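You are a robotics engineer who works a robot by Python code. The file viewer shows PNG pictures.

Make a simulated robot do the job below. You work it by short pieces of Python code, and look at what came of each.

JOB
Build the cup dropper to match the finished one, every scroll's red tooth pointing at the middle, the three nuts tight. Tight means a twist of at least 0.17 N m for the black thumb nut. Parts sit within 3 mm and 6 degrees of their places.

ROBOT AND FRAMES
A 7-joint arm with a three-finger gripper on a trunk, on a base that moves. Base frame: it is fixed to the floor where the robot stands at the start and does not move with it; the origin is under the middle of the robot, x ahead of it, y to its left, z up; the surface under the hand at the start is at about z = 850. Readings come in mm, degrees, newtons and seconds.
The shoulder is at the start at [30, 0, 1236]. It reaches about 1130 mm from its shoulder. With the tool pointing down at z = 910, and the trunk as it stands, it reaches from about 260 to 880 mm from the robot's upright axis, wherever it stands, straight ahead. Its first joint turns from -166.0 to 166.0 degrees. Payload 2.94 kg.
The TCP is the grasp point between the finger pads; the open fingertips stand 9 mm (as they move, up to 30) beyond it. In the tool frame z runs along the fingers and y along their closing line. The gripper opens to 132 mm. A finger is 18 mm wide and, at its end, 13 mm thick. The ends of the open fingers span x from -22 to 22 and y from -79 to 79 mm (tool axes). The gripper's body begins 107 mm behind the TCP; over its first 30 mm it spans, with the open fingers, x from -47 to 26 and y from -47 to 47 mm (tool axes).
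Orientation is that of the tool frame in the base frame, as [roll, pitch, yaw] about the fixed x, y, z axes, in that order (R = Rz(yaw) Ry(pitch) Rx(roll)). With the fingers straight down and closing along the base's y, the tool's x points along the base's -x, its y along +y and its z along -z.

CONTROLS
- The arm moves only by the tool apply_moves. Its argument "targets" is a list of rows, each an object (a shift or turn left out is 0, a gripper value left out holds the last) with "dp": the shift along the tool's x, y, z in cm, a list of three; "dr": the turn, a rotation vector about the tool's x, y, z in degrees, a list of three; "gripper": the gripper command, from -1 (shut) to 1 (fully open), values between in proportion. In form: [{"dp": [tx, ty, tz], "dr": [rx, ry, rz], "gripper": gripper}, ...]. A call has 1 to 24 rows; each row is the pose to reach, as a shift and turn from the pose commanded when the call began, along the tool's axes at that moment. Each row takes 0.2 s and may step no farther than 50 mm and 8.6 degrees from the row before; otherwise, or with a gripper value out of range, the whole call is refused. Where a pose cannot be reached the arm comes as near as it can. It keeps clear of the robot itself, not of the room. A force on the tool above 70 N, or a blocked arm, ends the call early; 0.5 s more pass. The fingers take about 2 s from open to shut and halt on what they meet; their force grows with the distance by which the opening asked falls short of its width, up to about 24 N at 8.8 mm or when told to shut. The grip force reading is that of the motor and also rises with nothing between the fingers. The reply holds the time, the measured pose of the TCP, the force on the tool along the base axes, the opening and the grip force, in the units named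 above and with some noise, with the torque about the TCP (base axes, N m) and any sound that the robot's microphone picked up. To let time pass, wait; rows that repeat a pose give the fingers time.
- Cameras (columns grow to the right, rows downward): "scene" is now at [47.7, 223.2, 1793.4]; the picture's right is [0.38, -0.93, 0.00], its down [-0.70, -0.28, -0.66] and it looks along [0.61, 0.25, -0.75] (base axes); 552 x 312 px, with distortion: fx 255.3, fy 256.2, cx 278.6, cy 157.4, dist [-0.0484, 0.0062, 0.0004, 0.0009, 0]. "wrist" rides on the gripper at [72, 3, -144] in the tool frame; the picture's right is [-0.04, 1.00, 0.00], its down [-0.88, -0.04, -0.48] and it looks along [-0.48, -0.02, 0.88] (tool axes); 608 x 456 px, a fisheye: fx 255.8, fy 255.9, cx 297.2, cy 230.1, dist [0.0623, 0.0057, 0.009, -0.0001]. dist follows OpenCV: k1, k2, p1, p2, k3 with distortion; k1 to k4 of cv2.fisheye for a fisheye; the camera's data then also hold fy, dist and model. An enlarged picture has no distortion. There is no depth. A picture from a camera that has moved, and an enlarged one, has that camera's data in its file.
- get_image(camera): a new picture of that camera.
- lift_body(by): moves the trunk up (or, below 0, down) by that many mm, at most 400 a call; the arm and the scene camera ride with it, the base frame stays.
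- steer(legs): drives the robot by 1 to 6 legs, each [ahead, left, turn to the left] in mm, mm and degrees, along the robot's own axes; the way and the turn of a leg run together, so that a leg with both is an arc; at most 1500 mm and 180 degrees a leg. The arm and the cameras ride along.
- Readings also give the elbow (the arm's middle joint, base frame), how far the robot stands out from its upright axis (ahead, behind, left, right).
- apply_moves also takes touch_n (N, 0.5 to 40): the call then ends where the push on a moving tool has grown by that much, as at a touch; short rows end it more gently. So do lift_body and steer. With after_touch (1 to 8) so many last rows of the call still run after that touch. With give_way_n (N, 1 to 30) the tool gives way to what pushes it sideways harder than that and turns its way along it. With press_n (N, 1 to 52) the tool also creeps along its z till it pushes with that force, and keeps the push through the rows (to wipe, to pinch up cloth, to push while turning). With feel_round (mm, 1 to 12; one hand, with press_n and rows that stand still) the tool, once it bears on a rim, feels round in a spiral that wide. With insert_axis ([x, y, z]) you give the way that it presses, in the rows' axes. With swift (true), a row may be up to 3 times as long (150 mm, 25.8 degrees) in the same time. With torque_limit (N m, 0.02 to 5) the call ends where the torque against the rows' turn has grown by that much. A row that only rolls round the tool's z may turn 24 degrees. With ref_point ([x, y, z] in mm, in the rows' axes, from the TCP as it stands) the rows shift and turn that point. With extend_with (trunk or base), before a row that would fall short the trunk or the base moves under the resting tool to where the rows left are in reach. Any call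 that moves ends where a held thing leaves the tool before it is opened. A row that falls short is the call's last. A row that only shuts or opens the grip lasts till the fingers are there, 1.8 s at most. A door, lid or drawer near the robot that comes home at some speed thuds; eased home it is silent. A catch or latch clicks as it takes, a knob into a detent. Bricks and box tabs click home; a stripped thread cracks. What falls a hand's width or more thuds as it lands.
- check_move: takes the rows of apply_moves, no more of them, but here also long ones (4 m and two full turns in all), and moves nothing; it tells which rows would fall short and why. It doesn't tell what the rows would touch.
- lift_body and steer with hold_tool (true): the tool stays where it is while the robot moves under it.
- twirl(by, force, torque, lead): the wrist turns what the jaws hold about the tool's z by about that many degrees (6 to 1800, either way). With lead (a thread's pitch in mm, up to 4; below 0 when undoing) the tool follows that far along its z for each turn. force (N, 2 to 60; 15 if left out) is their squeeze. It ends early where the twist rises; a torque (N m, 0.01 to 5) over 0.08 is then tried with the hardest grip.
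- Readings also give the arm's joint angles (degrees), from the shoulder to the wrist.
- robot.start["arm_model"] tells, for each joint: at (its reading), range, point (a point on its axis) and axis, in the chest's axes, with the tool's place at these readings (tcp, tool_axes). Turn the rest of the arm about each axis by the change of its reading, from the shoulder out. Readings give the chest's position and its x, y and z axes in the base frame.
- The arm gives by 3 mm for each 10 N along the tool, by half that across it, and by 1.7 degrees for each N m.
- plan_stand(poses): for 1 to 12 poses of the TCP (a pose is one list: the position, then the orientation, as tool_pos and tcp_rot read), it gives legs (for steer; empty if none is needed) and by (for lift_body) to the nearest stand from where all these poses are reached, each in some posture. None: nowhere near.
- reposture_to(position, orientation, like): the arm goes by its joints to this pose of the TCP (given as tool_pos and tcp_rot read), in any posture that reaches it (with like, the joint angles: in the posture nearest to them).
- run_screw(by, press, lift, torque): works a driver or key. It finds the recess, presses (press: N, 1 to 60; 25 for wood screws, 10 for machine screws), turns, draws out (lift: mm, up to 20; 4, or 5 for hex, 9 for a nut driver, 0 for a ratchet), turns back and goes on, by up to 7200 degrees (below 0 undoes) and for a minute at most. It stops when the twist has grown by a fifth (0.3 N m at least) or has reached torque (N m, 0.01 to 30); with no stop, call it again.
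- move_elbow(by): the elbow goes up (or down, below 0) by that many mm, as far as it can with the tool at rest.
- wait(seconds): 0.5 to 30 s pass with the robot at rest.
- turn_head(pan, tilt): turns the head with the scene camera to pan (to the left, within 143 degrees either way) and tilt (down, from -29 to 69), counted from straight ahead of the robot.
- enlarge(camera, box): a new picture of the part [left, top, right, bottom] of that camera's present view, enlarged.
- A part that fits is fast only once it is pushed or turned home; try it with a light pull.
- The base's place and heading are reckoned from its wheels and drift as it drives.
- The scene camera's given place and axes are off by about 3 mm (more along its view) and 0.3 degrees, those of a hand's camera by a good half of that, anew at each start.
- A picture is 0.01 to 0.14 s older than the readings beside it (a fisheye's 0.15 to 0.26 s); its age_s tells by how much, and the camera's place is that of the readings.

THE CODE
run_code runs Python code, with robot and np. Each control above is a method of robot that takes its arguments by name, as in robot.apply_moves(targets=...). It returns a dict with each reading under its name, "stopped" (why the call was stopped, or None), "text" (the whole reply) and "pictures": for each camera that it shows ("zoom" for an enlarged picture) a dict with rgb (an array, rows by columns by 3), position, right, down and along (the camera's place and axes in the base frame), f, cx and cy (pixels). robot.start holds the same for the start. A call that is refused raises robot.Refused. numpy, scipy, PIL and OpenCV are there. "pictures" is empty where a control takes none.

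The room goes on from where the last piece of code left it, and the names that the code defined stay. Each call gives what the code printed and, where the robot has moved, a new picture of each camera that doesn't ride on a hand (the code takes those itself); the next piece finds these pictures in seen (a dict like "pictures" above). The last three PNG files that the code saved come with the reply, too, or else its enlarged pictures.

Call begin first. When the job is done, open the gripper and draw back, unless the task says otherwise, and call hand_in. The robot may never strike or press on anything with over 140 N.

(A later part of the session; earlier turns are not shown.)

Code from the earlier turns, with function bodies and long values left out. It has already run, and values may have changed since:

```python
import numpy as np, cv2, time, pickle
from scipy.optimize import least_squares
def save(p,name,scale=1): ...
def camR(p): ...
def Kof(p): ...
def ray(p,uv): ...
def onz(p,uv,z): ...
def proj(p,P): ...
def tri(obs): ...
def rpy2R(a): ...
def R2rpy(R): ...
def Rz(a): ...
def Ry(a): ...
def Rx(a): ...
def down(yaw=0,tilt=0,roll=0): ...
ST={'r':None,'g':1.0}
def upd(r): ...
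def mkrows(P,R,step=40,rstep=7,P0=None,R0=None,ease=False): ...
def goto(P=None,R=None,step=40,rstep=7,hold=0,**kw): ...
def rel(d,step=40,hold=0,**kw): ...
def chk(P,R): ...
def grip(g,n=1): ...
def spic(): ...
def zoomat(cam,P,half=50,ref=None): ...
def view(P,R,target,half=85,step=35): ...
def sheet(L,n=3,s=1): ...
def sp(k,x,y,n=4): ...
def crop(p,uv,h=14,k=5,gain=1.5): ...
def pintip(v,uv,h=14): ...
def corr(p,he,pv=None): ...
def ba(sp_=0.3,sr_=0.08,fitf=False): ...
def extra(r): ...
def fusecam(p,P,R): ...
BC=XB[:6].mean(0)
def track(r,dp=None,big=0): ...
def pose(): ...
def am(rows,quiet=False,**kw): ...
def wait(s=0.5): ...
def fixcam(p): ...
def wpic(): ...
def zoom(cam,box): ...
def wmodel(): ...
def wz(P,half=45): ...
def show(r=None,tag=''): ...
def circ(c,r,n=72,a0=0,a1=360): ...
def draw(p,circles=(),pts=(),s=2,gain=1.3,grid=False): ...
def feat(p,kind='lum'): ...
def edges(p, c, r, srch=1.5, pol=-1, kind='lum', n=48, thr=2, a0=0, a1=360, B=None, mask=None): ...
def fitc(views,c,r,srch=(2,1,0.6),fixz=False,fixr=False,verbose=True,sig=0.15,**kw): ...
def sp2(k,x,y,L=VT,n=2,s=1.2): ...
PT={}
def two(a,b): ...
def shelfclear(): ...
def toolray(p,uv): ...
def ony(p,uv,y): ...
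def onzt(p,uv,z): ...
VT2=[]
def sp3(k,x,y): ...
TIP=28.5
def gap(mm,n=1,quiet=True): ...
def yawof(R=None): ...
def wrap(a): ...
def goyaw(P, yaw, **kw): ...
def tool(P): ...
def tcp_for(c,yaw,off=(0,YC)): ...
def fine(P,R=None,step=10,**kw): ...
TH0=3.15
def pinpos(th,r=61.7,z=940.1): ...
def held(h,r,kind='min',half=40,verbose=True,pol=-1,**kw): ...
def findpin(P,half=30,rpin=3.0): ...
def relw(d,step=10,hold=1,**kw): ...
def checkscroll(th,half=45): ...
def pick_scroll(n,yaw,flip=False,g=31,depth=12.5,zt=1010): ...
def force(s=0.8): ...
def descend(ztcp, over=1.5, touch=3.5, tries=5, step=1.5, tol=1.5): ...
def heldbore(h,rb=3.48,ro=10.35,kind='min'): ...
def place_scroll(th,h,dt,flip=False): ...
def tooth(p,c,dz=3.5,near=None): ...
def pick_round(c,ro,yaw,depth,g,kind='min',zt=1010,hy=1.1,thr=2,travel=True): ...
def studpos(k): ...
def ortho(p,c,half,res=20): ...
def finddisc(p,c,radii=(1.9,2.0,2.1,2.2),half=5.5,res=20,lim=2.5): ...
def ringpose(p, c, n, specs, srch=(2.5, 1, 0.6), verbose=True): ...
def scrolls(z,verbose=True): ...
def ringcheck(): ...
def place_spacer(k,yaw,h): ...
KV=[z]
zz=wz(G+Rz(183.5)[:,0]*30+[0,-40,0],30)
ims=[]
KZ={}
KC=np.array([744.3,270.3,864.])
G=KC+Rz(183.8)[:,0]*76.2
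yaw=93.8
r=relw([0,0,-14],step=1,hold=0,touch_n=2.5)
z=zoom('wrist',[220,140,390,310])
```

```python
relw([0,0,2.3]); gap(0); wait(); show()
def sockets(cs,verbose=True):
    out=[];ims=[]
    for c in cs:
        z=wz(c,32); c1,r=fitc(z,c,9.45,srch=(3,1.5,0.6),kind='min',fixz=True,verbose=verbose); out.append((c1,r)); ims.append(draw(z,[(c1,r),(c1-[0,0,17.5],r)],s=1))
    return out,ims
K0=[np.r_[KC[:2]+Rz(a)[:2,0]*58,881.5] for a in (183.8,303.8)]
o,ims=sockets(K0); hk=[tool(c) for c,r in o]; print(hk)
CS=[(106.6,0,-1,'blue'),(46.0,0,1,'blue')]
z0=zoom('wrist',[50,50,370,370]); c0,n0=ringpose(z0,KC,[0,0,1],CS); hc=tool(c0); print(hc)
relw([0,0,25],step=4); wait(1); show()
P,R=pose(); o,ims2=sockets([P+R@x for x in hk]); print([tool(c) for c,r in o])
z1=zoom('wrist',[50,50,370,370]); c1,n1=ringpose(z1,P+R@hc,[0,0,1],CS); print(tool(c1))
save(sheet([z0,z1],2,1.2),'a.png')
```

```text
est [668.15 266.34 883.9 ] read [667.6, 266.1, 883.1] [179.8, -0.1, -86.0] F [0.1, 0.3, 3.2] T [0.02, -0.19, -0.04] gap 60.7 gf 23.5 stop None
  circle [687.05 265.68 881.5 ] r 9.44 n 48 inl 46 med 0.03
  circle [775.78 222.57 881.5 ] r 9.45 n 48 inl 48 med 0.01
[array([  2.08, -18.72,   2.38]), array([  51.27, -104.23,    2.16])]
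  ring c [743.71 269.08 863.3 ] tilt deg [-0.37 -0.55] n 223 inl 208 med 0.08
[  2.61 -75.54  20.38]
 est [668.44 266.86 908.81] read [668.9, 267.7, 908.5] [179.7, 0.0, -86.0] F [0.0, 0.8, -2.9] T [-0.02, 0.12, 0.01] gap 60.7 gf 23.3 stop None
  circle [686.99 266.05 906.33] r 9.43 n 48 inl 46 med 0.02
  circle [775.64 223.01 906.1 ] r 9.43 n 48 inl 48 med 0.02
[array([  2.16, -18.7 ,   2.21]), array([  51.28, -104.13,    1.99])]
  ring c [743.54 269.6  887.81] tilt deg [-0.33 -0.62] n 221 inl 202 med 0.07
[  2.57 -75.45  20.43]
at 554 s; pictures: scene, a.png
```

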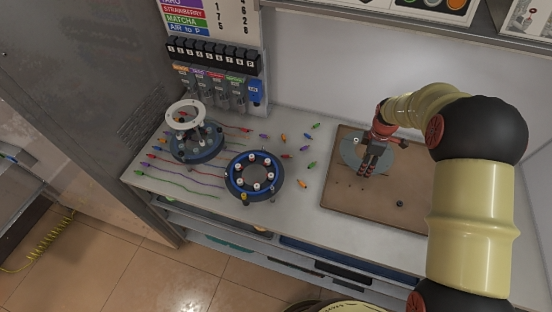

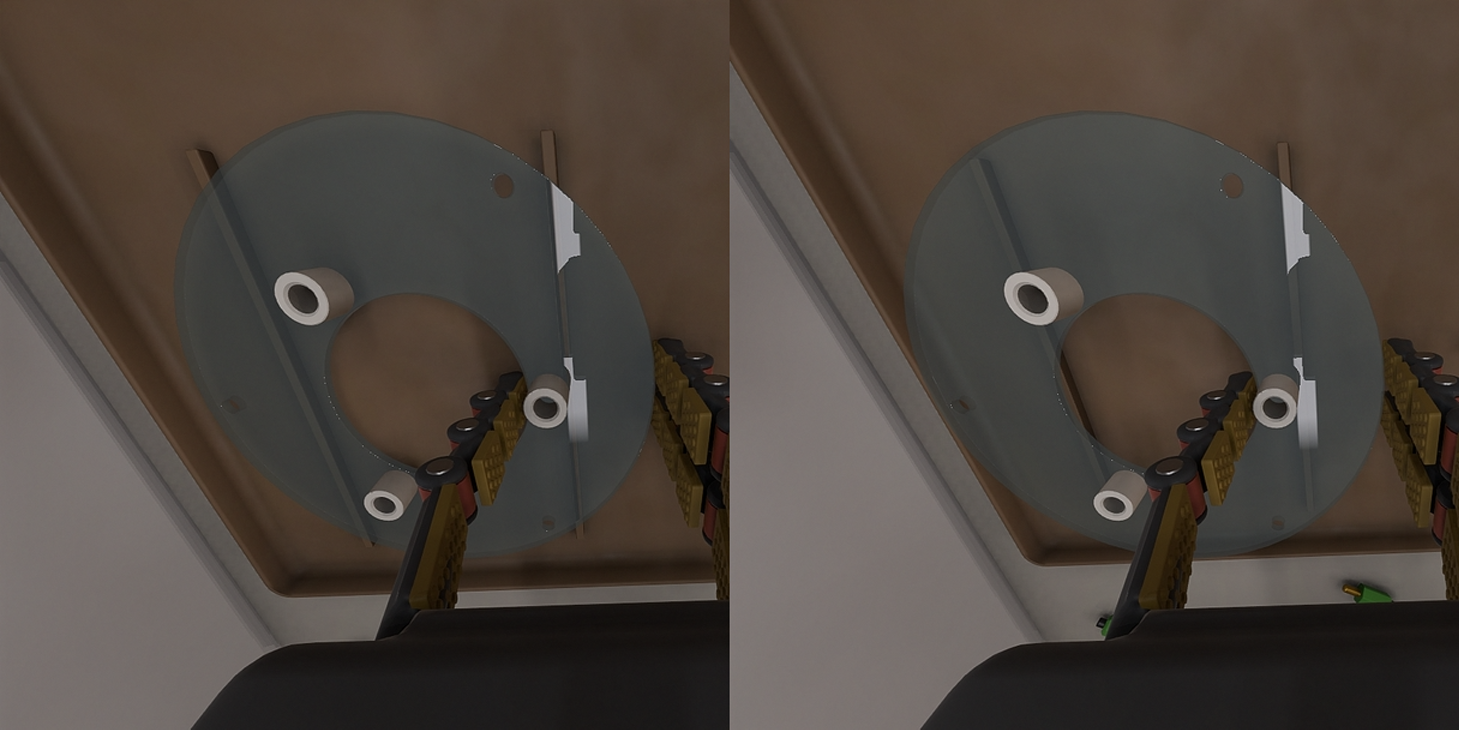

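```python
P,R=pose()
hk3=[np.array([2.1,-18.7,2.25]),np.array([51.3,-104.2,2.1]),np.array([-47.3,-104.4,2.2])]
o,ims2=sockets([P+R@x for x in hk3]); hk3=[tool(c) for c,r in o]; print(hk3)
hc=np.mean(hk3,0); print('centre',hc,[np.linalg.norm(x-hc) for x in hk3])
goto([600,290,1005],step=20); 
yaw=93.15+0.1
T=np.r_[BC[:2],0]-down(yaw)@[hc[0],hc[1],0]
goto(T+[0,0,1010],down(yaw),step=25,hold=1); wait(); show()
z=zoom('wrist',[50,50,370,370]); save(draw(z,s=2),'a.png')
```

```text
circle [686.99 266.07 906.29] r 9.43 n 48 inl 46 med 0.03
  circle [775.72 223.03 905.99] r 9.44 n 48 inl 48 med 0.01
  circle [768.96 321.84 905.89] r 9.51 n 48 inl 48 med 0.02
[array([  2.14, -18.7 ,   2.25]), array([  51.27, -104.21,    2.1 ]), array([ -47.77, -104.36,    2.2 ])]
centre [  1.88 -75.76   2.18] [np.float64(57.056126971097065), np.float64(56.99896618584926), np.float64(57.30137229627669)]
 est [ 400.17  625.66 1008.83] read [400.4, 626.5, 1008.6] [180.0, -0.1, -86.7] F [-0.4, -0.1, -1.7] T [0.03, 0.11, 0.01] gap 60.7 gf 23.2 stop None
at 560 s; pictures: scene, a.png
```

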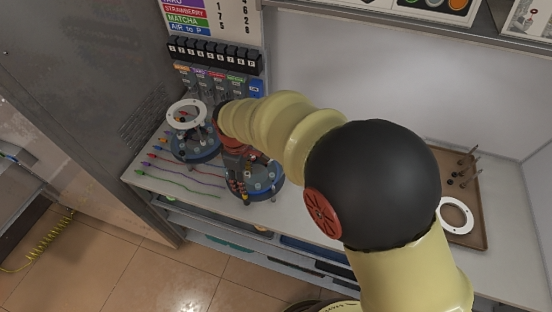

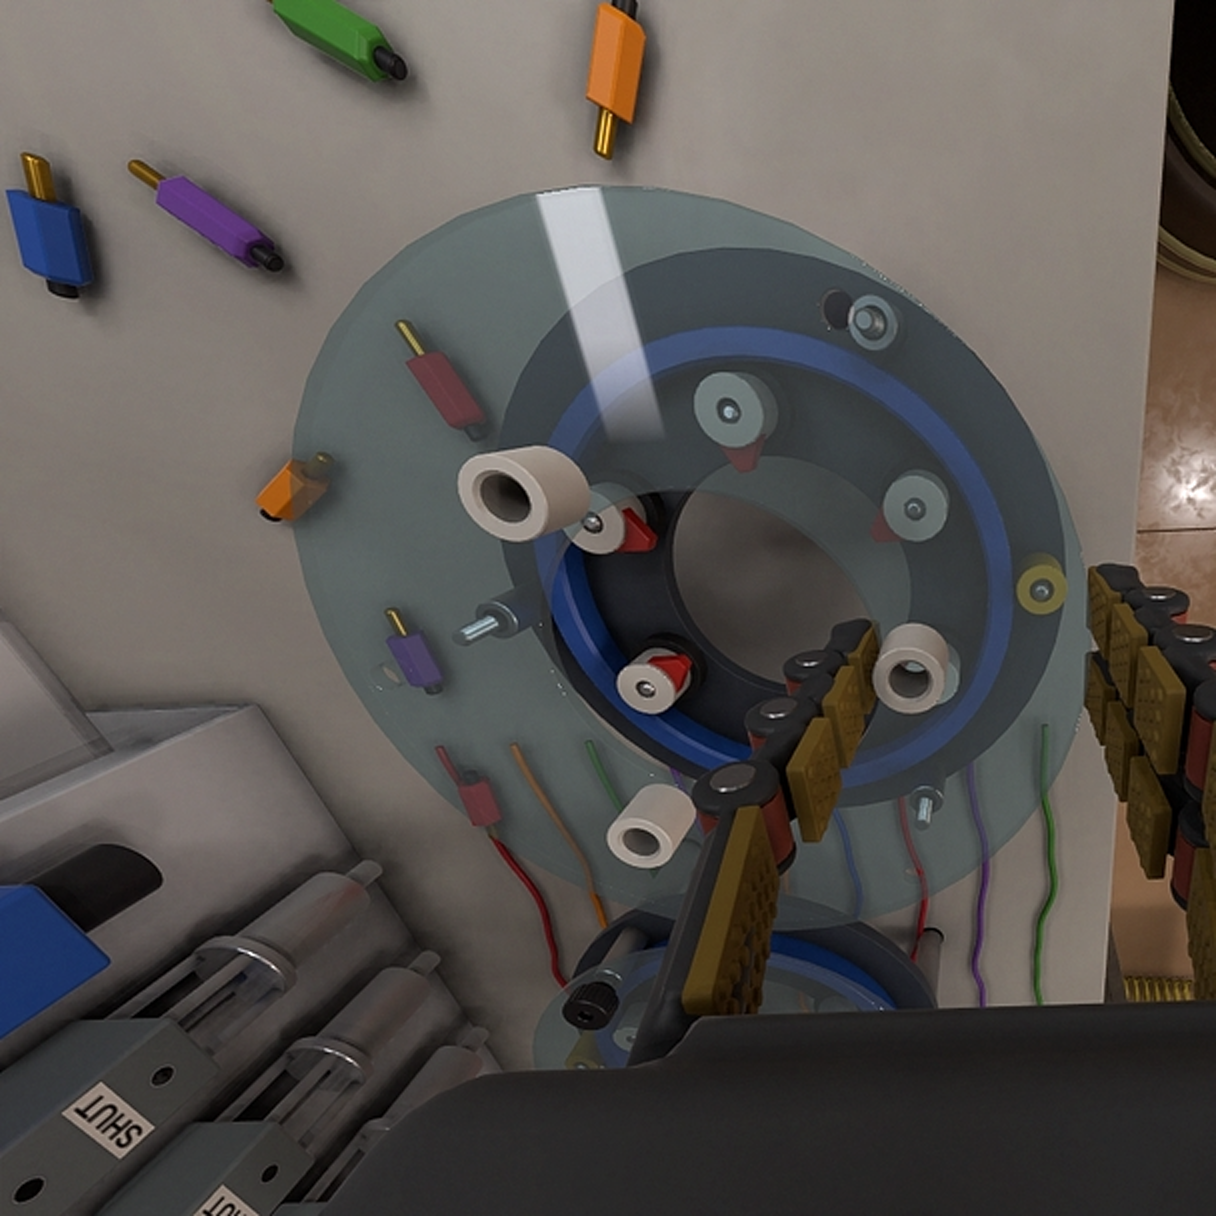

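```python
relw([0,0,990.5-pose()[0][2]],step=5); wait(); show()
def holes_tool():
    # holes lie opposite the sockets
    return [np.r_[hc[:2]-(x[:2]-hc[:2])/np.linalg.norm(x[:2]-hc[:2])*95.7,hc[2]+17.5] for x in hk3]
def holecheck(meas=True):
    P,R=pose(); ims=[];D=[]
    for k,ht in enumerate(holes_tool()):
        z=wz(P+R@ht,16); P,R=z['P'],z['R']; H=P+R@ht
        S=min([studpos(j) for j in range(3)],key=lambda s:np.linalg.norm(s[:2]-H[:2]))
        Q,r,sc=finddisc(z,S); D.append((H,Q)); print(k,'hole',H,'stud',Q,'sc %.2f'%sc,'stud-hole',(Q-H)[:2],'stud-model',(Q-S)[:2])
        ims.append(draw(z,[(H,4),(H-[0,0,4.5],4)],[Q],s=1,gain=1.7))
    return ims,D
ims,D=holecheck(); save(sheet(ims,3,0.85),'a.png')
```

```text
est [399.96 626.92 990.36] read [400.4, 628.2, 990.1] [180.0, -0.2, -86.7] F [0.2, 0.2, -1.3] T [-0.04, 0.16, 0.0] gap 60.7 gf 23.1 stop None
0 hole [570.8  635.49 970.9 ] stud [569.48 633.85 962.  ] sc 0.28 stud-hole [-1.32 -1.64] stud-model [-0.7 -0.9]
1 hole [422.76 709.47 970.51] stud [422.29 708.71 962.  ] sc 0.18 stud-hole [-0.47 -0.75] stud-model [ 0.  -0.9]
2 hole [432.44 543.9  971.04] stud [431.2  543.66 962.  ] sc 0.53 stud-hole [-1.24 -0.24] stud-model [-0.2  -0.45]
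at 562 s; pictures: scene, a.png
```

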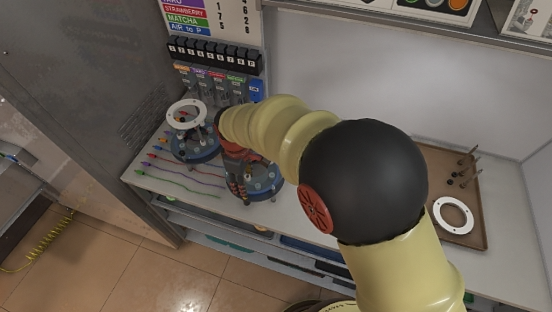

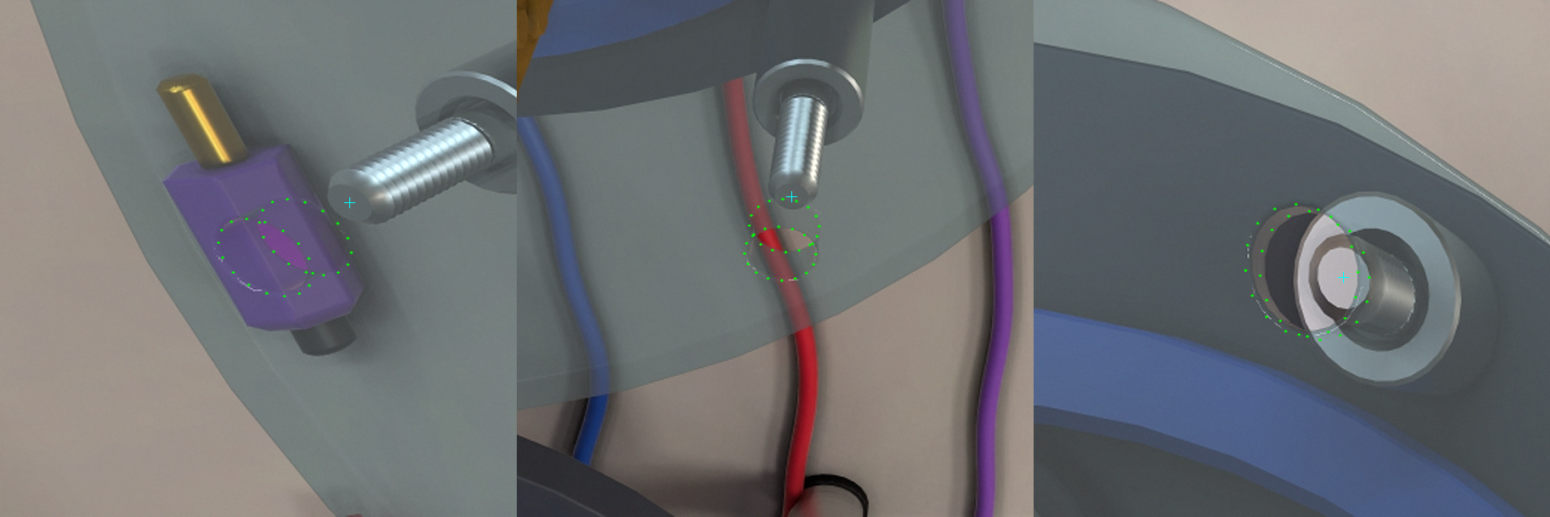

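```python
def rigid(D):
    A=np.array([d[0][:2] for d in D]); B=np.array([d[1][:2] for d in D]); a=A.mean(0); b=B.mean(0)
    A0=A-a;B0=B-b; ang=np.degrees(np.arctan2((A0[:,0]*B0[:,1]-A0[:,1]*B0[:,0]).sum(),(A0*B0).sum())); return a,b,ang
def applyrigid(a,b,ang,dz,lift=3):
    P,R=pose(); P2=np.r_[b,P[2]+dz]+Rz(ang)@np.r_[P[:2]-a,0]; R2=Rz(ang)@R
    rows=mkrows(P2+[0,0,lift-dz],R2,10,7,P,R)+mkrows(P2,R2,50,7,P,R)*2
    return am(rows,quiet=True)
a,b,ang=rigid(D); print(b-a,ang)
applyrigid(a,b,ang,-2); wait(); show()
ims,D=holecheck(); save(sheet(ims,3,0.85),'a.png'); a,b,ang=rigid(D); print(b-a,ang)
```

```text
[-1.01 -0.88] -0.350449675717655
 est [398.33 626.67 988.73] read [397.9, 627.0, 989.3] [-179.8, -0.1, -87.1] F [0.0, 0.4, -1.7] T [-0.02, 0.14, 0.02] gap 60.7 gf 23.3 stop None
0 hole [569.46 634.16 969.87] stud [569.43 634.35 962.  ] sc 0.21 stud-hole [-0.03  0.19] stud-model [-0.75 -0.4 ]
1 hole [421.97 709.2  969.2 ] stud [421.64 709.26 962.  ] sc 0.16 stud-hole [-0.32  0.07] stud-model [-0.65 -0.35]
2 hole [430.45 543.57 969.39] stud [430.85 543.66 962.  ] sc 0.69 stud-hole [0.4  0.09] stud-model [-0.55 -0.45]
[0.02 0.12] 0.14895896725305993
at 563 s; pictures: scene, a.png
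```

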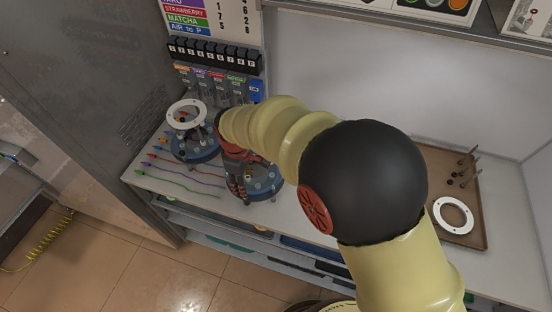

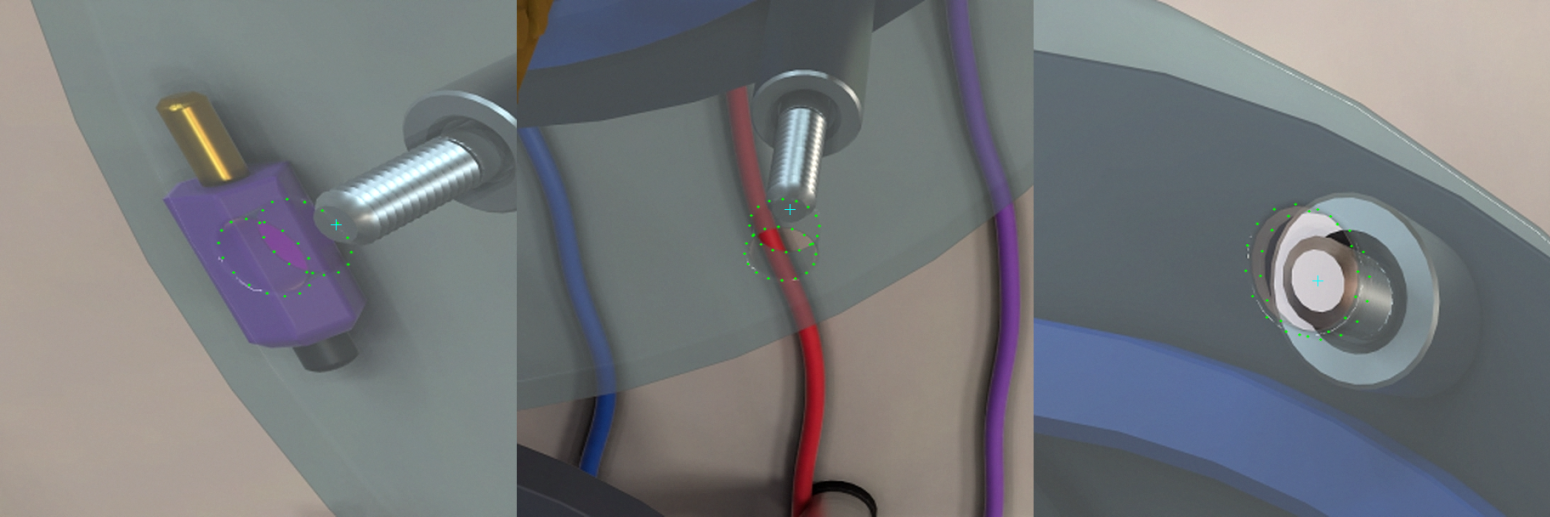

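```python
r=relw([0,0,-10],step=0.8,hold=1,touch_n=2.5); wait(); show(r)
ims,D=holecheck(); save(sheet(ims,3,0.85),'a.png')
```

```text
est [397.92 626.97 978.71] read [397.5, 627.3, 978.3] [-179.8, -0.1, -87.1] F [0.8, 0.1, -2.0] T [0.02, 0.15, -0.01] gap 60.7 gf 23.3 stop None
0 hole [569.32 634.29 959.78] stud [568.98 634.7  962.  ] sc 0.24 stud-hole [-0.34  0.41] stud-model [-1.2  -0.05]
1 hole [421.84 709.37 959.07] stud [421.59 709.41 962.  ] sc 0.20 stud-hole [-0.25  0.04] stud-model [-0.7 -0.2]
2 hole [430.28 543.74 959.26] stud [430.7  544.36 962.  ] sc 0.69 stud-hole [0.43 0.62] stud-model [-0.7   0.25]
at 567 s; pictures: scene, a.png
```

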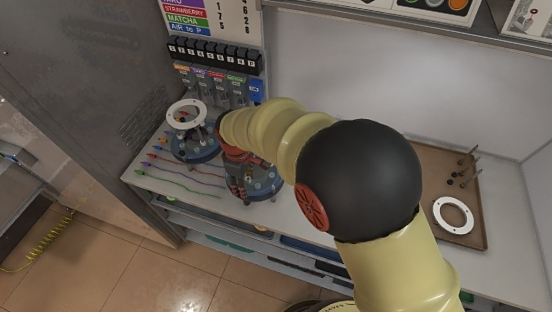

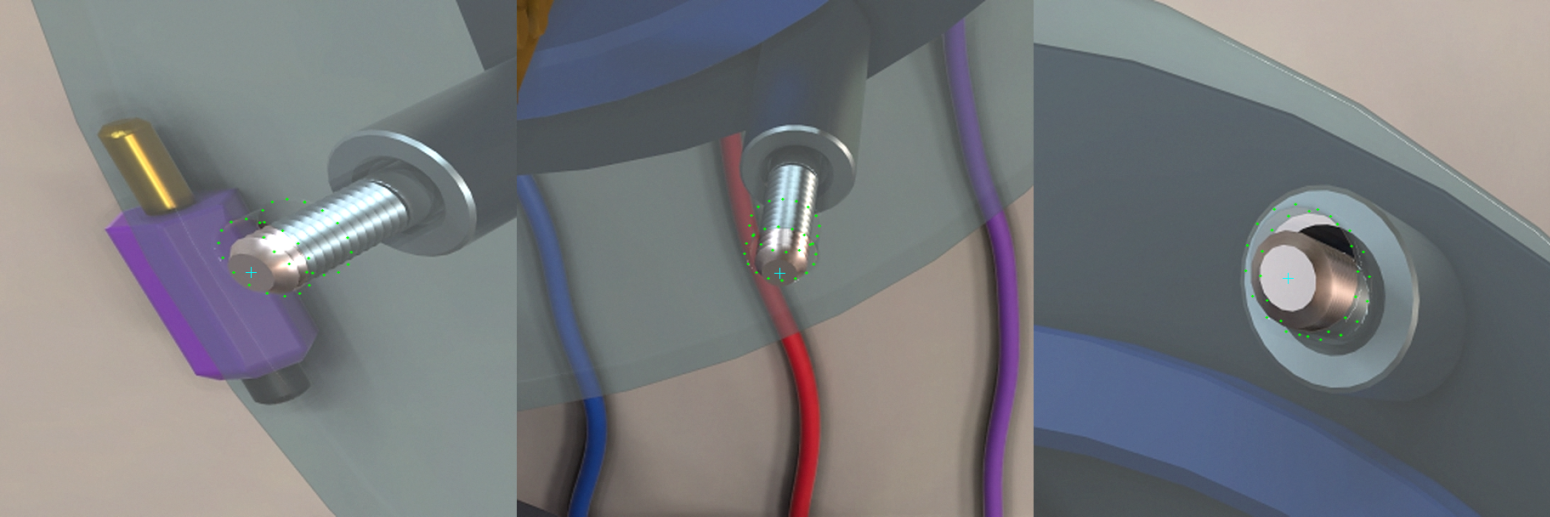

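```python
r=relw([0,0,-13],step=0.8,hold=0,touch_n=2.5); wait(); show(r)
ims,D=holecheck()
gap(70); wait(); show(); relw([0,0,10],step=4); relw([0,0,50],step=15)
goyaw(np.r_[BC[:2]+[40,0],1060],0); wait()
z=wz(np.r_[BC[:2],945],100); save(draw(z,s=2),'b.png'); save(sheet(ims,3,0.85),'a.png')
```

```text
est [398.1 627.  976.2] read [398.1, 627.0, 976.2] [-179.8, -0.1, -87.0] F [0.1, 1.1, -1.9] T [0.02, 0.16, 0.03] gap 60.7 gf 23.2 stop stopped in row 6: the force on the tool changed by as much as was asked; the commanded pose now lies on the row's line, as far along as the tool got
0 hole [569.61 634.95 956.85] stud [568.78 635.3  962.  ] sc 0.21 stud-hole [-0.83  0.35] stud-model [-1.4   0.55]
1 hole [421.98 709.74 956.2 ] stud [421.64 709.96 962.  ] sc 0.20 stud-hole [-0.34  0.22] stud-model [-0.65  0.35]
2 hole [430.74 544.12 956.33] stud [430.75 545.06 962.  ] sc 0.69 stud-hole [0.01 0.93] stud-model [-0.65  0.95]
 est [398.02 626.56 976.18] read [397.6, 625.4, 976.8] [-179.9, -0.1, -87.0] F [0.9, -0.1, -0.5] T [0.02, -0.02, -0.01] gap 69.7 gf 0.0 stop None
at 577 s; pictures: scene, b.png, a.png
```

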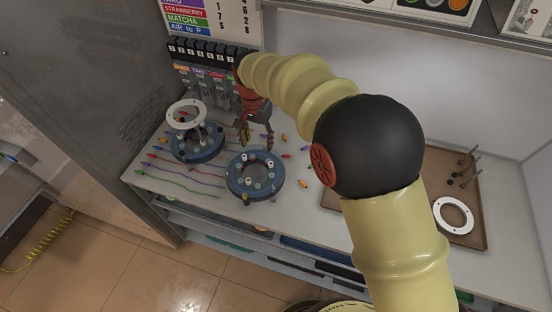

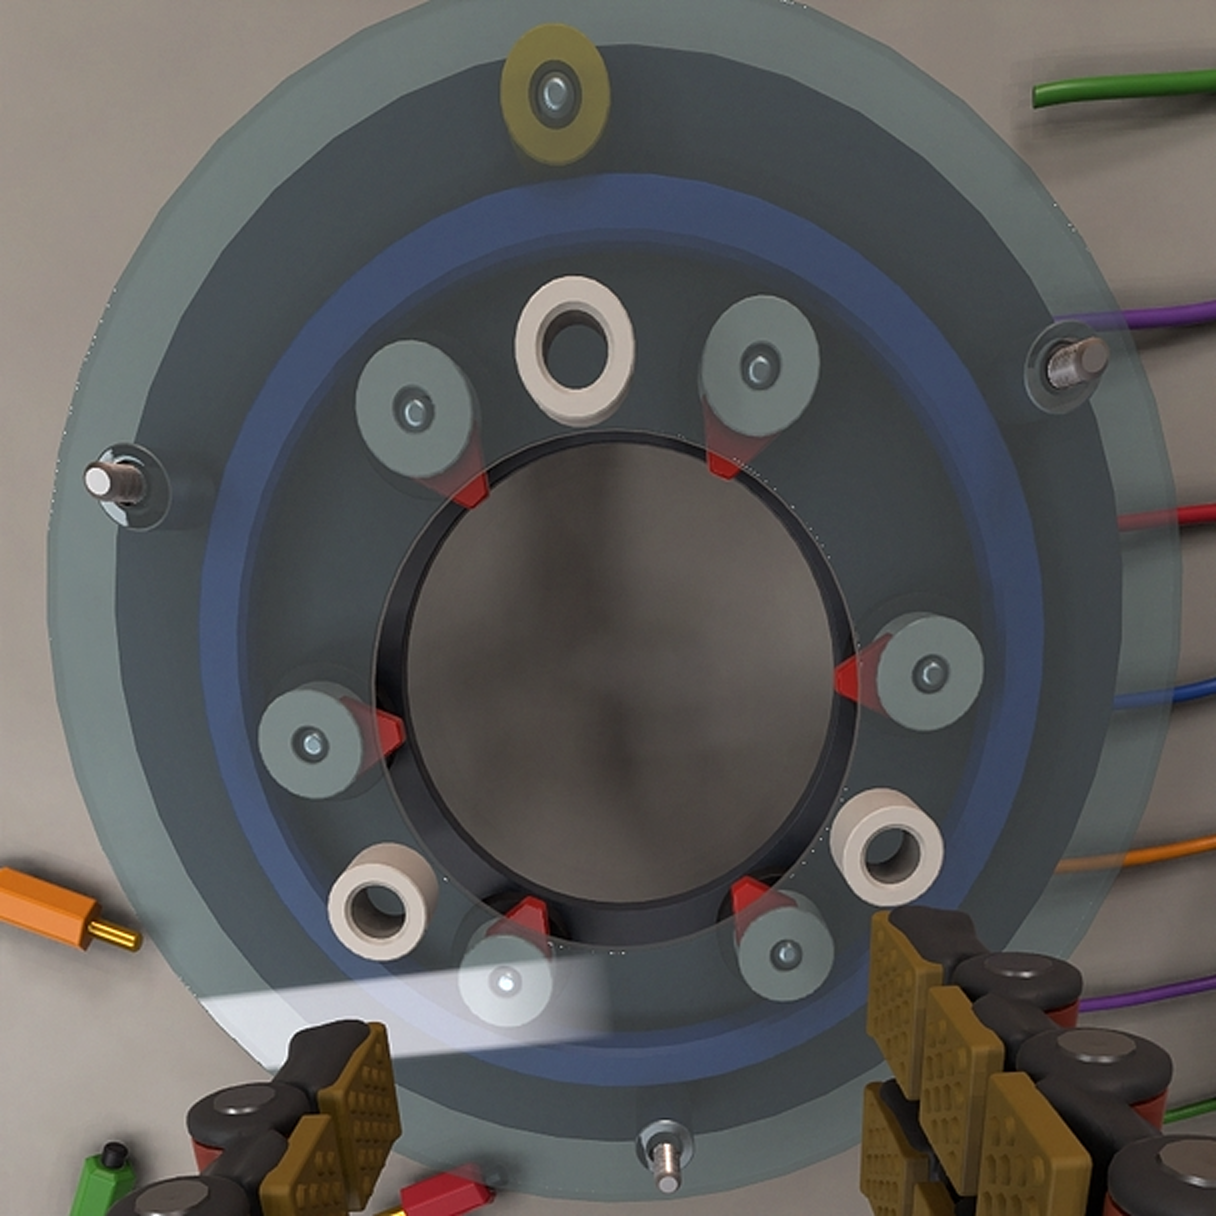

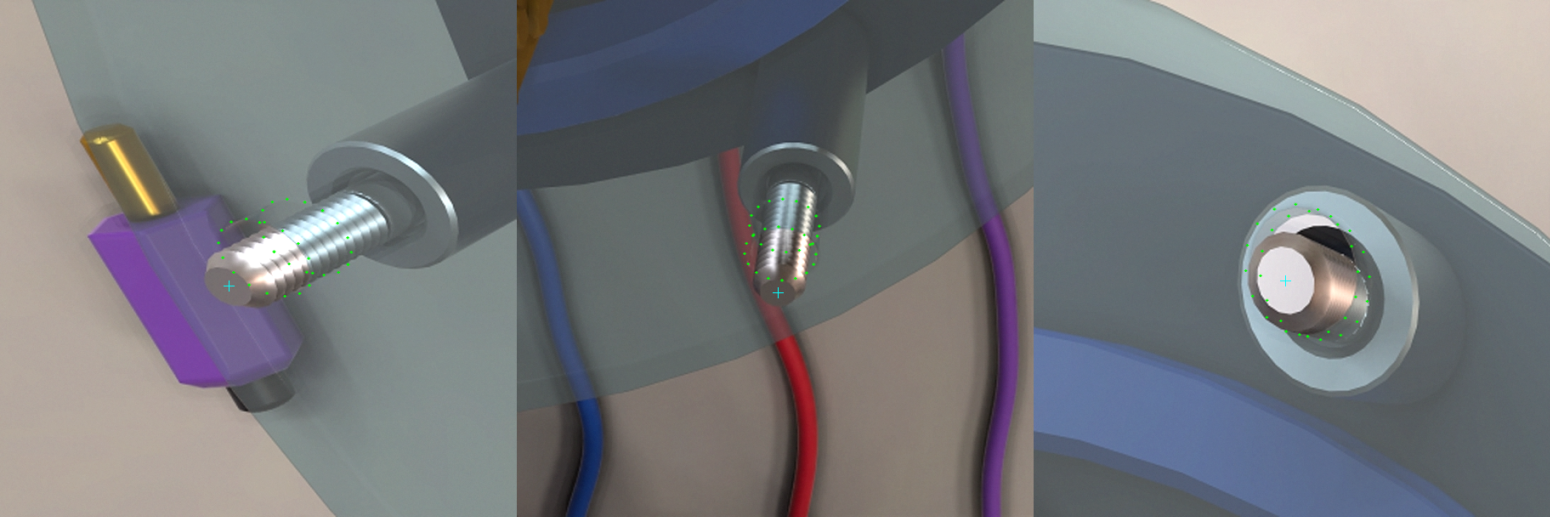

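```python
def sockpos(k,z=966.5): return np.r_[BC[:2]+Rz(TH0+60+120*k)[:2,0]*57.1,z]
SV=[];SZ=[]
for yaw,off in [(0,-30),(90,-40),(-60,-40),(150,-30)]:
    goyaw(np.r_[BC[:2]+Rz(yaw)[:2,0]*off,1035],yaw); fine(np.r_[BC[:2]+Rz(yaw)[:2,0]*off,1030],down(yaw)); wait()
    SV.append([wz(sockpos(k),30) for k in range(3)]); SZ.append([wz(studpos(k)-[0,0,12],18) for k in range(3)])
SK=[]
for k in range(3):
    c,r=fitc([v[k] for v in SV],sockpos(k),9.45,kind='min',srch=(3,1.5,0.7,0.5)); SK.append(c)
save(sheet([draw(v[k],s=1,gain=1.5) for k in range(3) for v in SZ],4,0.62),'a.png')
```

```text
circle [500.84 680.28 965.82] r 9.49 n 91 inl 74 med 0.09
  circle [417.1  625.74 967.37] r 9.31 n 98 inl 75 med 0.10
  circle [505.55 581.21 967.04] r 9.36 n 174 inl 111 med 0.18
at 598 s; pictures: scene, a.png
```

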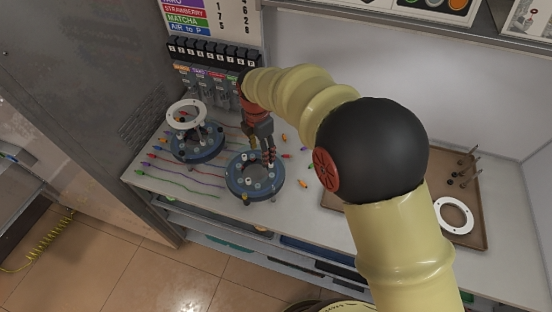

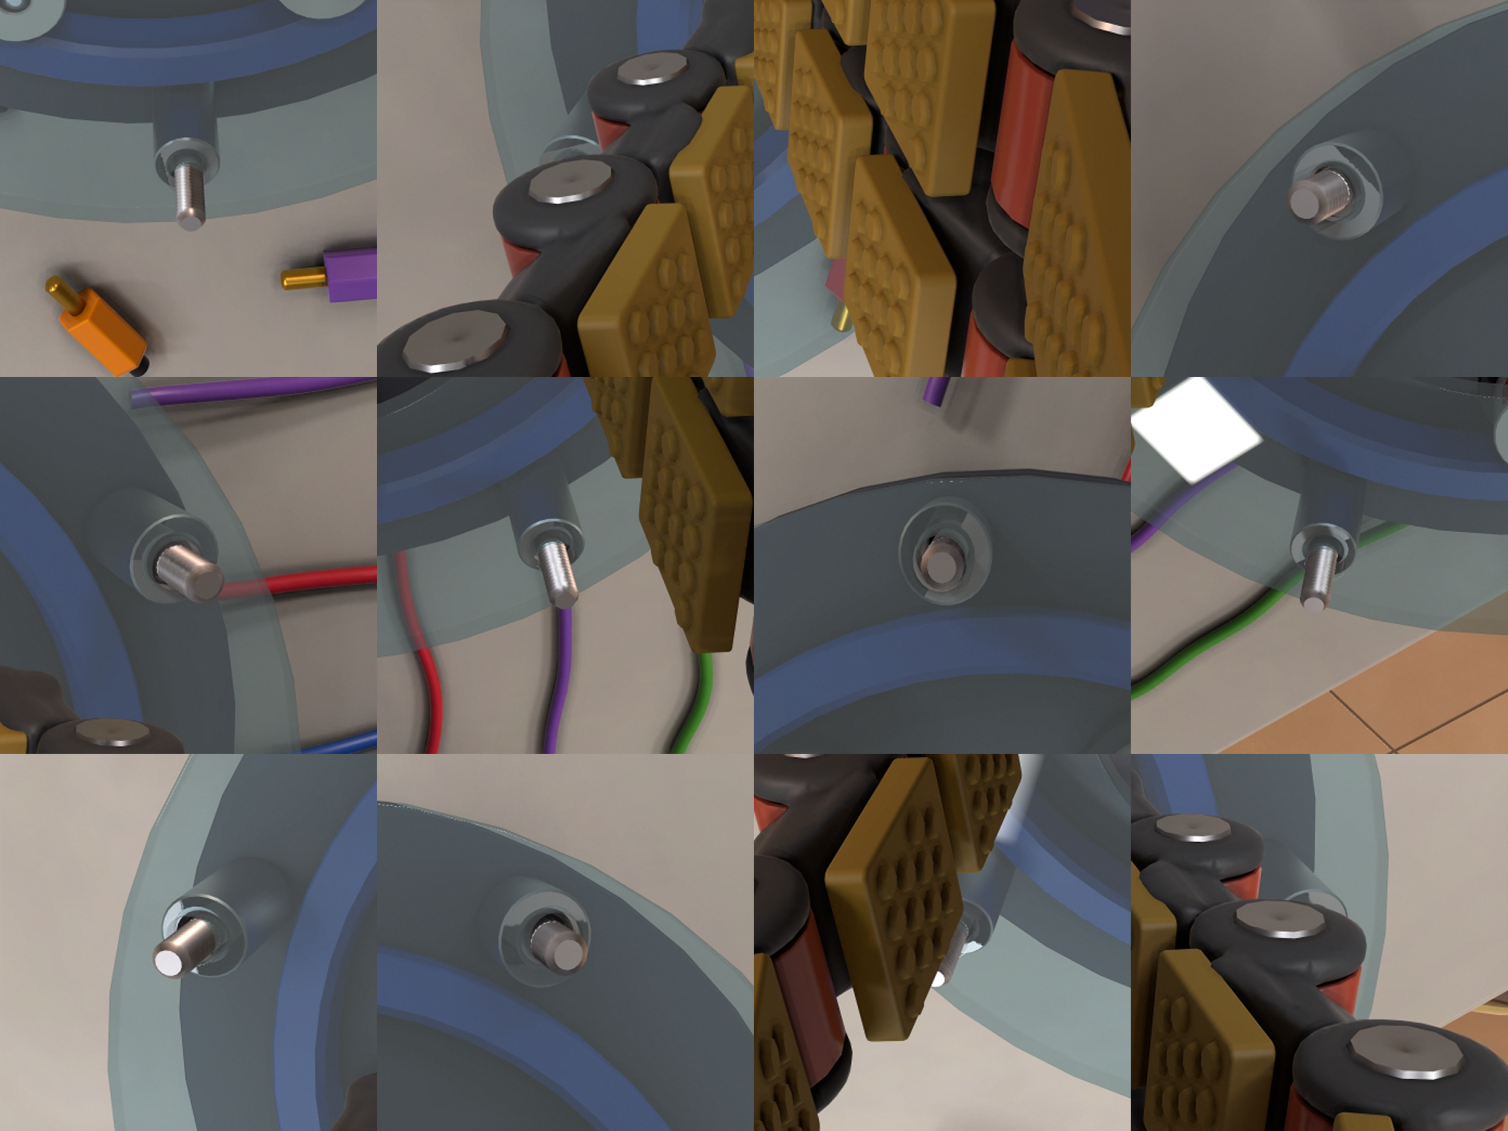

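```python
c=PT['nutA'][0].copy(); c[2]=867
gap(31); goyaw([540,400,1030],90); goyaw(np.r_[c[:2],1000],45)
NV=[]
for yaw,off,hh in [(45,-45,20),(-45,-45,20),(135,-45,20),(45,0,18)]:
    goyaw(tcp_for(c,yaw)+Rz(yaw)[:,0]*off+[0,0,TIP+hh],yaw,step=25); fine(tcp_for(c,yaw)+Rz(yaw)[:,0]*off+[0,0,TIP+hh],down(yaw)); wait(); NV.append(wz(c,26))
c1,r1=fitc(NV,c,10.4,kind='blue',thr=1,a0=0); c2,r2=fitc(NV,c1,3.2,kind='lum',pol=1,thr=1,srch=(1,0.6))
save(sheet([draw(v,[(c2,r1),(c2,r2),(c2-[0,0,10],r1),(c2-[0,0,13.3],6.5)],s=1,gain=2.2) for v in NV],2),'a.png')
```

```text
circle [576.79 113.2  865.71] r 10.47 n 189 inl 123 med 0.17
  circle [576.84 113.26 866.05] r 3.73 n 192 inl 134 med 0.15
at 622 s; pictures: scene, a.png
```

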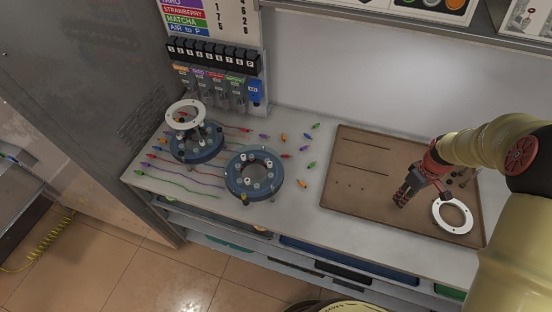

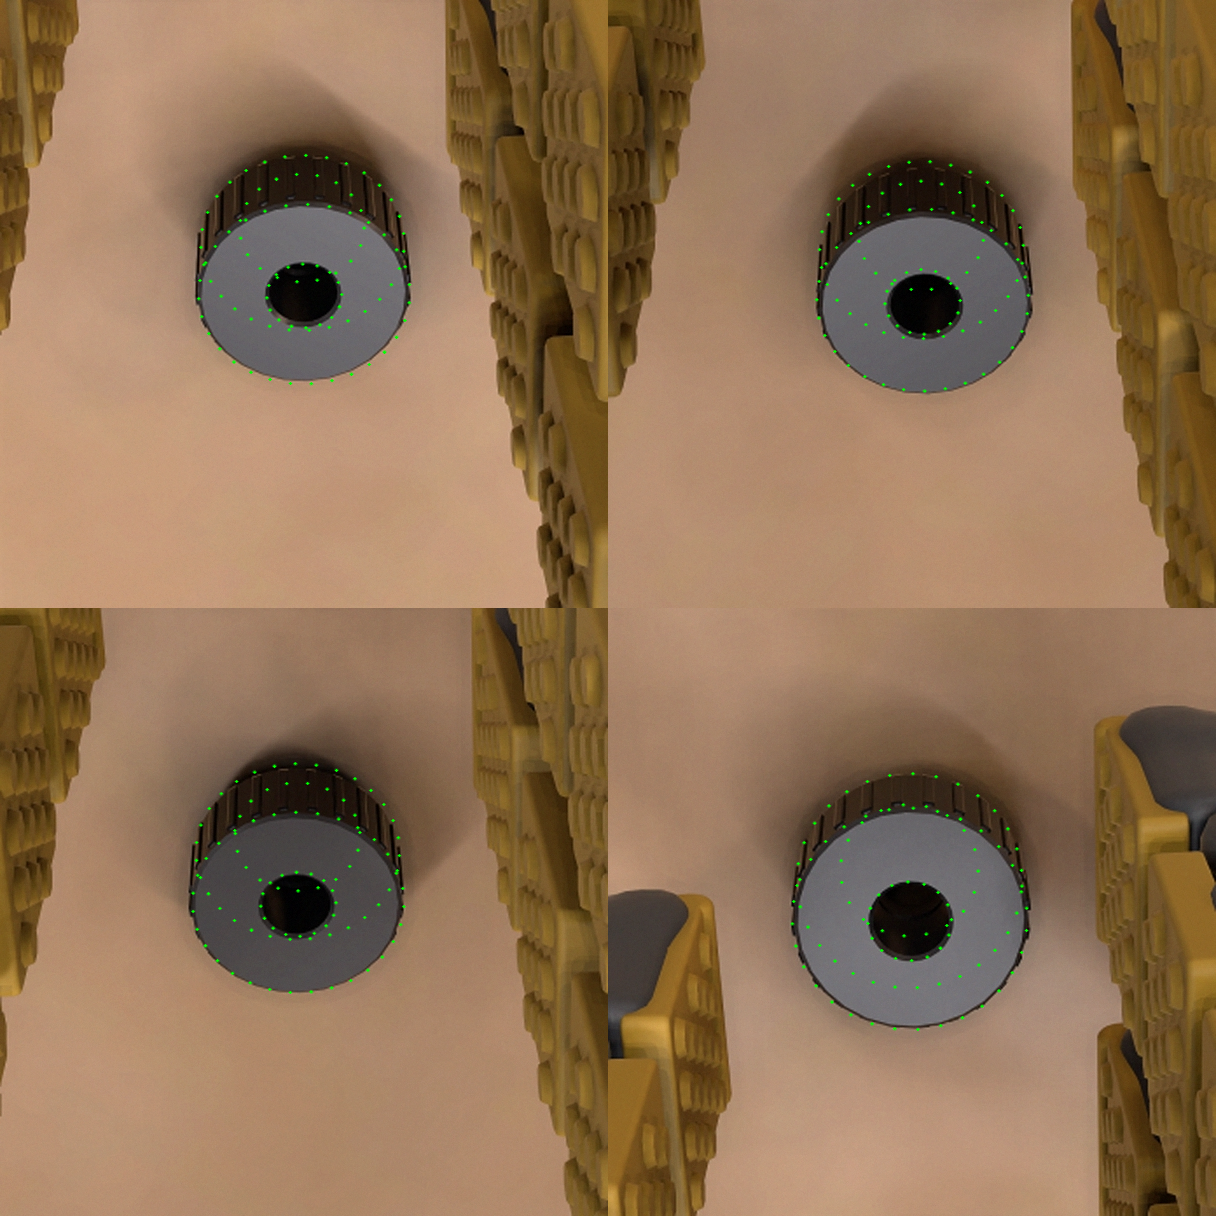

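```python
def nutfit(c,half=26,verbose=True,srch=(2,1,0.5)):
    z=wz(c,half); c2,r2=fitc(z,c,3.73,kind='log',pol=1,thr=0.8,srch=srch,fixz=True,fixr=True,verbose=verbose); return c2,z
def pick_nut(c,yaw):
    c,z=nutfit(c); im0=draw(z,[(c,3.73),(c,10.4)],s=1,gain=2)
    r=fine(tcp_for(c,yaw,(0,0.9))+[0,0,21],down(yaw),step=6,touch_n=5); assert not r['stopped']
    gap(0); r=wait(); show(); h=tool(c); h[:2]=[0,1.1]
    relw([0,0,40],step=15); wait()
    P,R=pose(); c,z=nutfit(P+R@h); h=tool(c); print('held',h)
    return h,[im0,draw(z,[(c,3.73),(c,10.4),(c-[0,0,9.7],10.4)],s=1,gain=2)]
h,ims=pick_nut(c2,45)
Pp=studpos(0); yaw=170
P,R=pose(); goto([P[0],P[1],1040])
goyaw(tcp_for(Pp,yaw,h[:2])+[0,0,80]+Rz(yaw)[:,0]*8,yaw)
fine(tcp_for(Pp,yaw,h[:2])+[0,0,h[2]+13+24]+Rz(yaw)[:,0]*8,down(yaw)); wait(); show(); print(ST['r']['joint angles'])
P,R=pose(); c,z1=nutfit(P+R@h); h=tool(c); print(h)
z=wz(Pp,20); Q,r,sc=finddisc(z,Pp); print('stud',Q,Q-Pp,r,sc)
save(sheet(ims+[draw(z1,[(c,3.73),(c,10.4),(c-[0,0,9.7],10.4)],s=1,gain=2),draw(z,[(Q,r)],[Pp],s=1)],2,0.9),'a.png')
```

```text
circle [576.78 113.36 866.05] r 3.73 n 48 inl 47 med 0.03
 est [576.85 113.3  887.04] read [576.4, 113.8, 887.3] [-179.8, 0.0, -135.0] F [0.5, 0.0, -0.3] T [0.02, -0.02, 0.01] gap 19.2 gf 23.9 stop None
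  circle [577.09 112.92 905.72] r 3.73 n 48 inl 48 med 0.02
held [ 0.38  0.66 21.1 ]
 est [ 562.23  637.09 1020.05] read [562.3, 637.2, 1019.9] [-179.7, 0.1, -10.3] F [0.6, 0.1, -1.1] T [-0.04, -0.01, 0.0] gap 19.2 gf 23.8 stop None
[-41.9, 28.1, 22.0, 68.5, 0.3, 60.9, -127.0]
  circle [562.05 636.89 998.94] r 3.73 n 48 inl 48 med 0.03
[ 0.46  0.76 20.89]
stud [570.98 635.15 962.  ] [0.8 0.4 0. ] 1.9 0.42855445
at 634 s; pictures: scene, a.png
```

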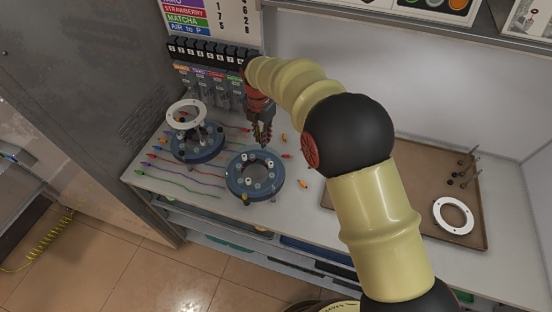

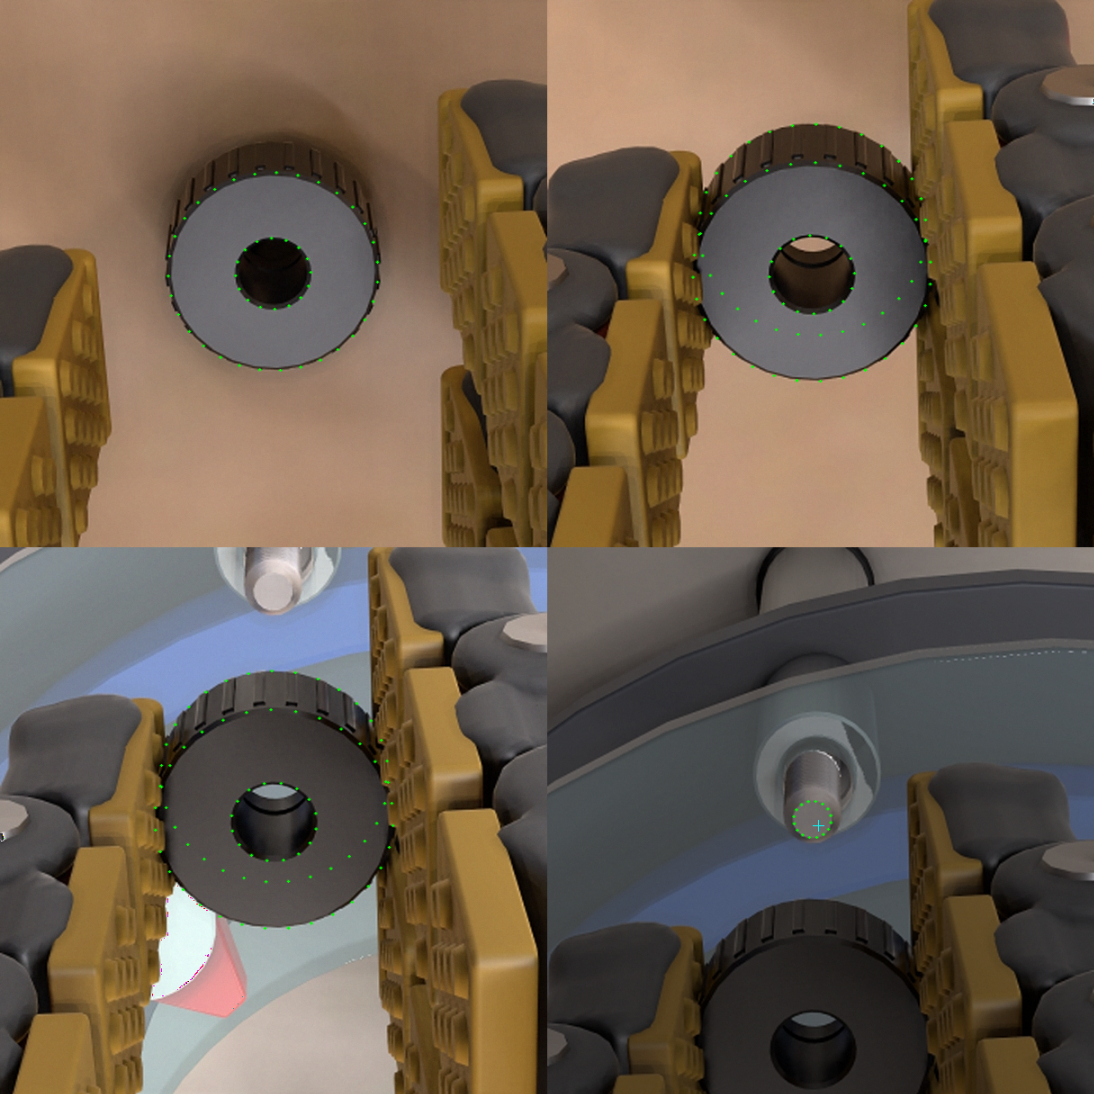

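```python
def roll(deg,stepd=20,**kw):
    n=int(np.ceil(abs(deg)/stepd)); rows=[{'dr':[0,0,deg*(i+1)/n]} for i in range(n)]
    return am(rows+[rows[-1]],quiet=True,**kw)
relw([0,0,8]); wait()
AX=[]
for i in range(5):
    P,R=pose(); obs={}
    for k in range(3):
        u=proj(wmodel(),SK[k])
        if 40<u[0]<570 and 35<u[1]<320:
            z=wz(SK[k],30); c_,r_=fitc(z,np.r_[SK[k][:2],966.5],9.45,kind='min',srch=(2.5,1,0.5),fixz=True,verbose=False)
            if c_ is not None and abs(r_-9.45)<0.2 and len(edges(z,c_,r_,0.4,kind='min',thr=4))>40: obs[k]=z['R'].T@(c_-z['P'])
    AX.append((R,obs,P)); print(round(yawof(),1),P,ST['r']['joint angles'],obs)
    if i<4: roll(65); wait()
roll(-260); wait(); show()
def f(x):
    out=[]
    for R,obs,P in AX:
        for k,t in obs.items(): out.append((R@(t-[x[0],x[1],0]))[:2]-x[2+2*k:4+2*k])
    return np.concatenate(out)
o=least_squares(f,np.zeros(8)); print('axis in tool',o.x[:2],'res',f(o.x))
```

```text
169.7 [ 562.34  637.05 1028.07] [-41.8, 27.8, 21.6, 68.4, 0.3, 61.7, -127.0] {}
105.0 [ 561.95  636.16 1027.34] [-41.9, 28.0, 21.5, 68.3, 0.1, 61.9, -62.2] {2: array([39.16, 69.07, 61.47])}
40.1 [ 561.94  636.23 1027.02] [-42.0, 27.8, 21.6, 68.5, -0.1, 61.6, 2.9] {0: array([19.56, 72.83, 61.09]), 1: array([117.64,  84.79,  60.94]), 2: array([78.9 , -6.12, 61.  ])}
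-25.0 [ 561.78  636.39 1028.4 ] [-41.9, 28.0, 21.5, 68.3, 0.2, 62.0, 67.8] {0: array([74.11, 13.47, 62.26]), 1: array([126.12, -70.59,  62.48]), 2: array([ 27.24, -73.68,  62.17])}
-90.1 [ 561.37  636.44 1029.15] [-41.9, 27.9, 21.5, 68.3, 0.0, 62.0, 133.0] {0: array([ 43.38, -61.5 ,  62.85])}
 est [ 561.   636.4 1028.9] read [561.2, 636.4, 1028.8] [179.9, 0.0, -10.3] F [0.7, 0.0, 0.0] T [-0.02, 0.0, 0.01] gap 19.2 gf 23.9 stop None
axis in tool [0.1  0.27] res [-0.26 -0.03  0.14 -0.17  0.05 -0.06  0.11 -0.04 -0.01  0.11 -0.05  0.06  0.15  0.08 -0.12  0.06]
at 647 s; pictures: scene, 813_zoom.png, 814_zoom.png, 815_zoom.png
```

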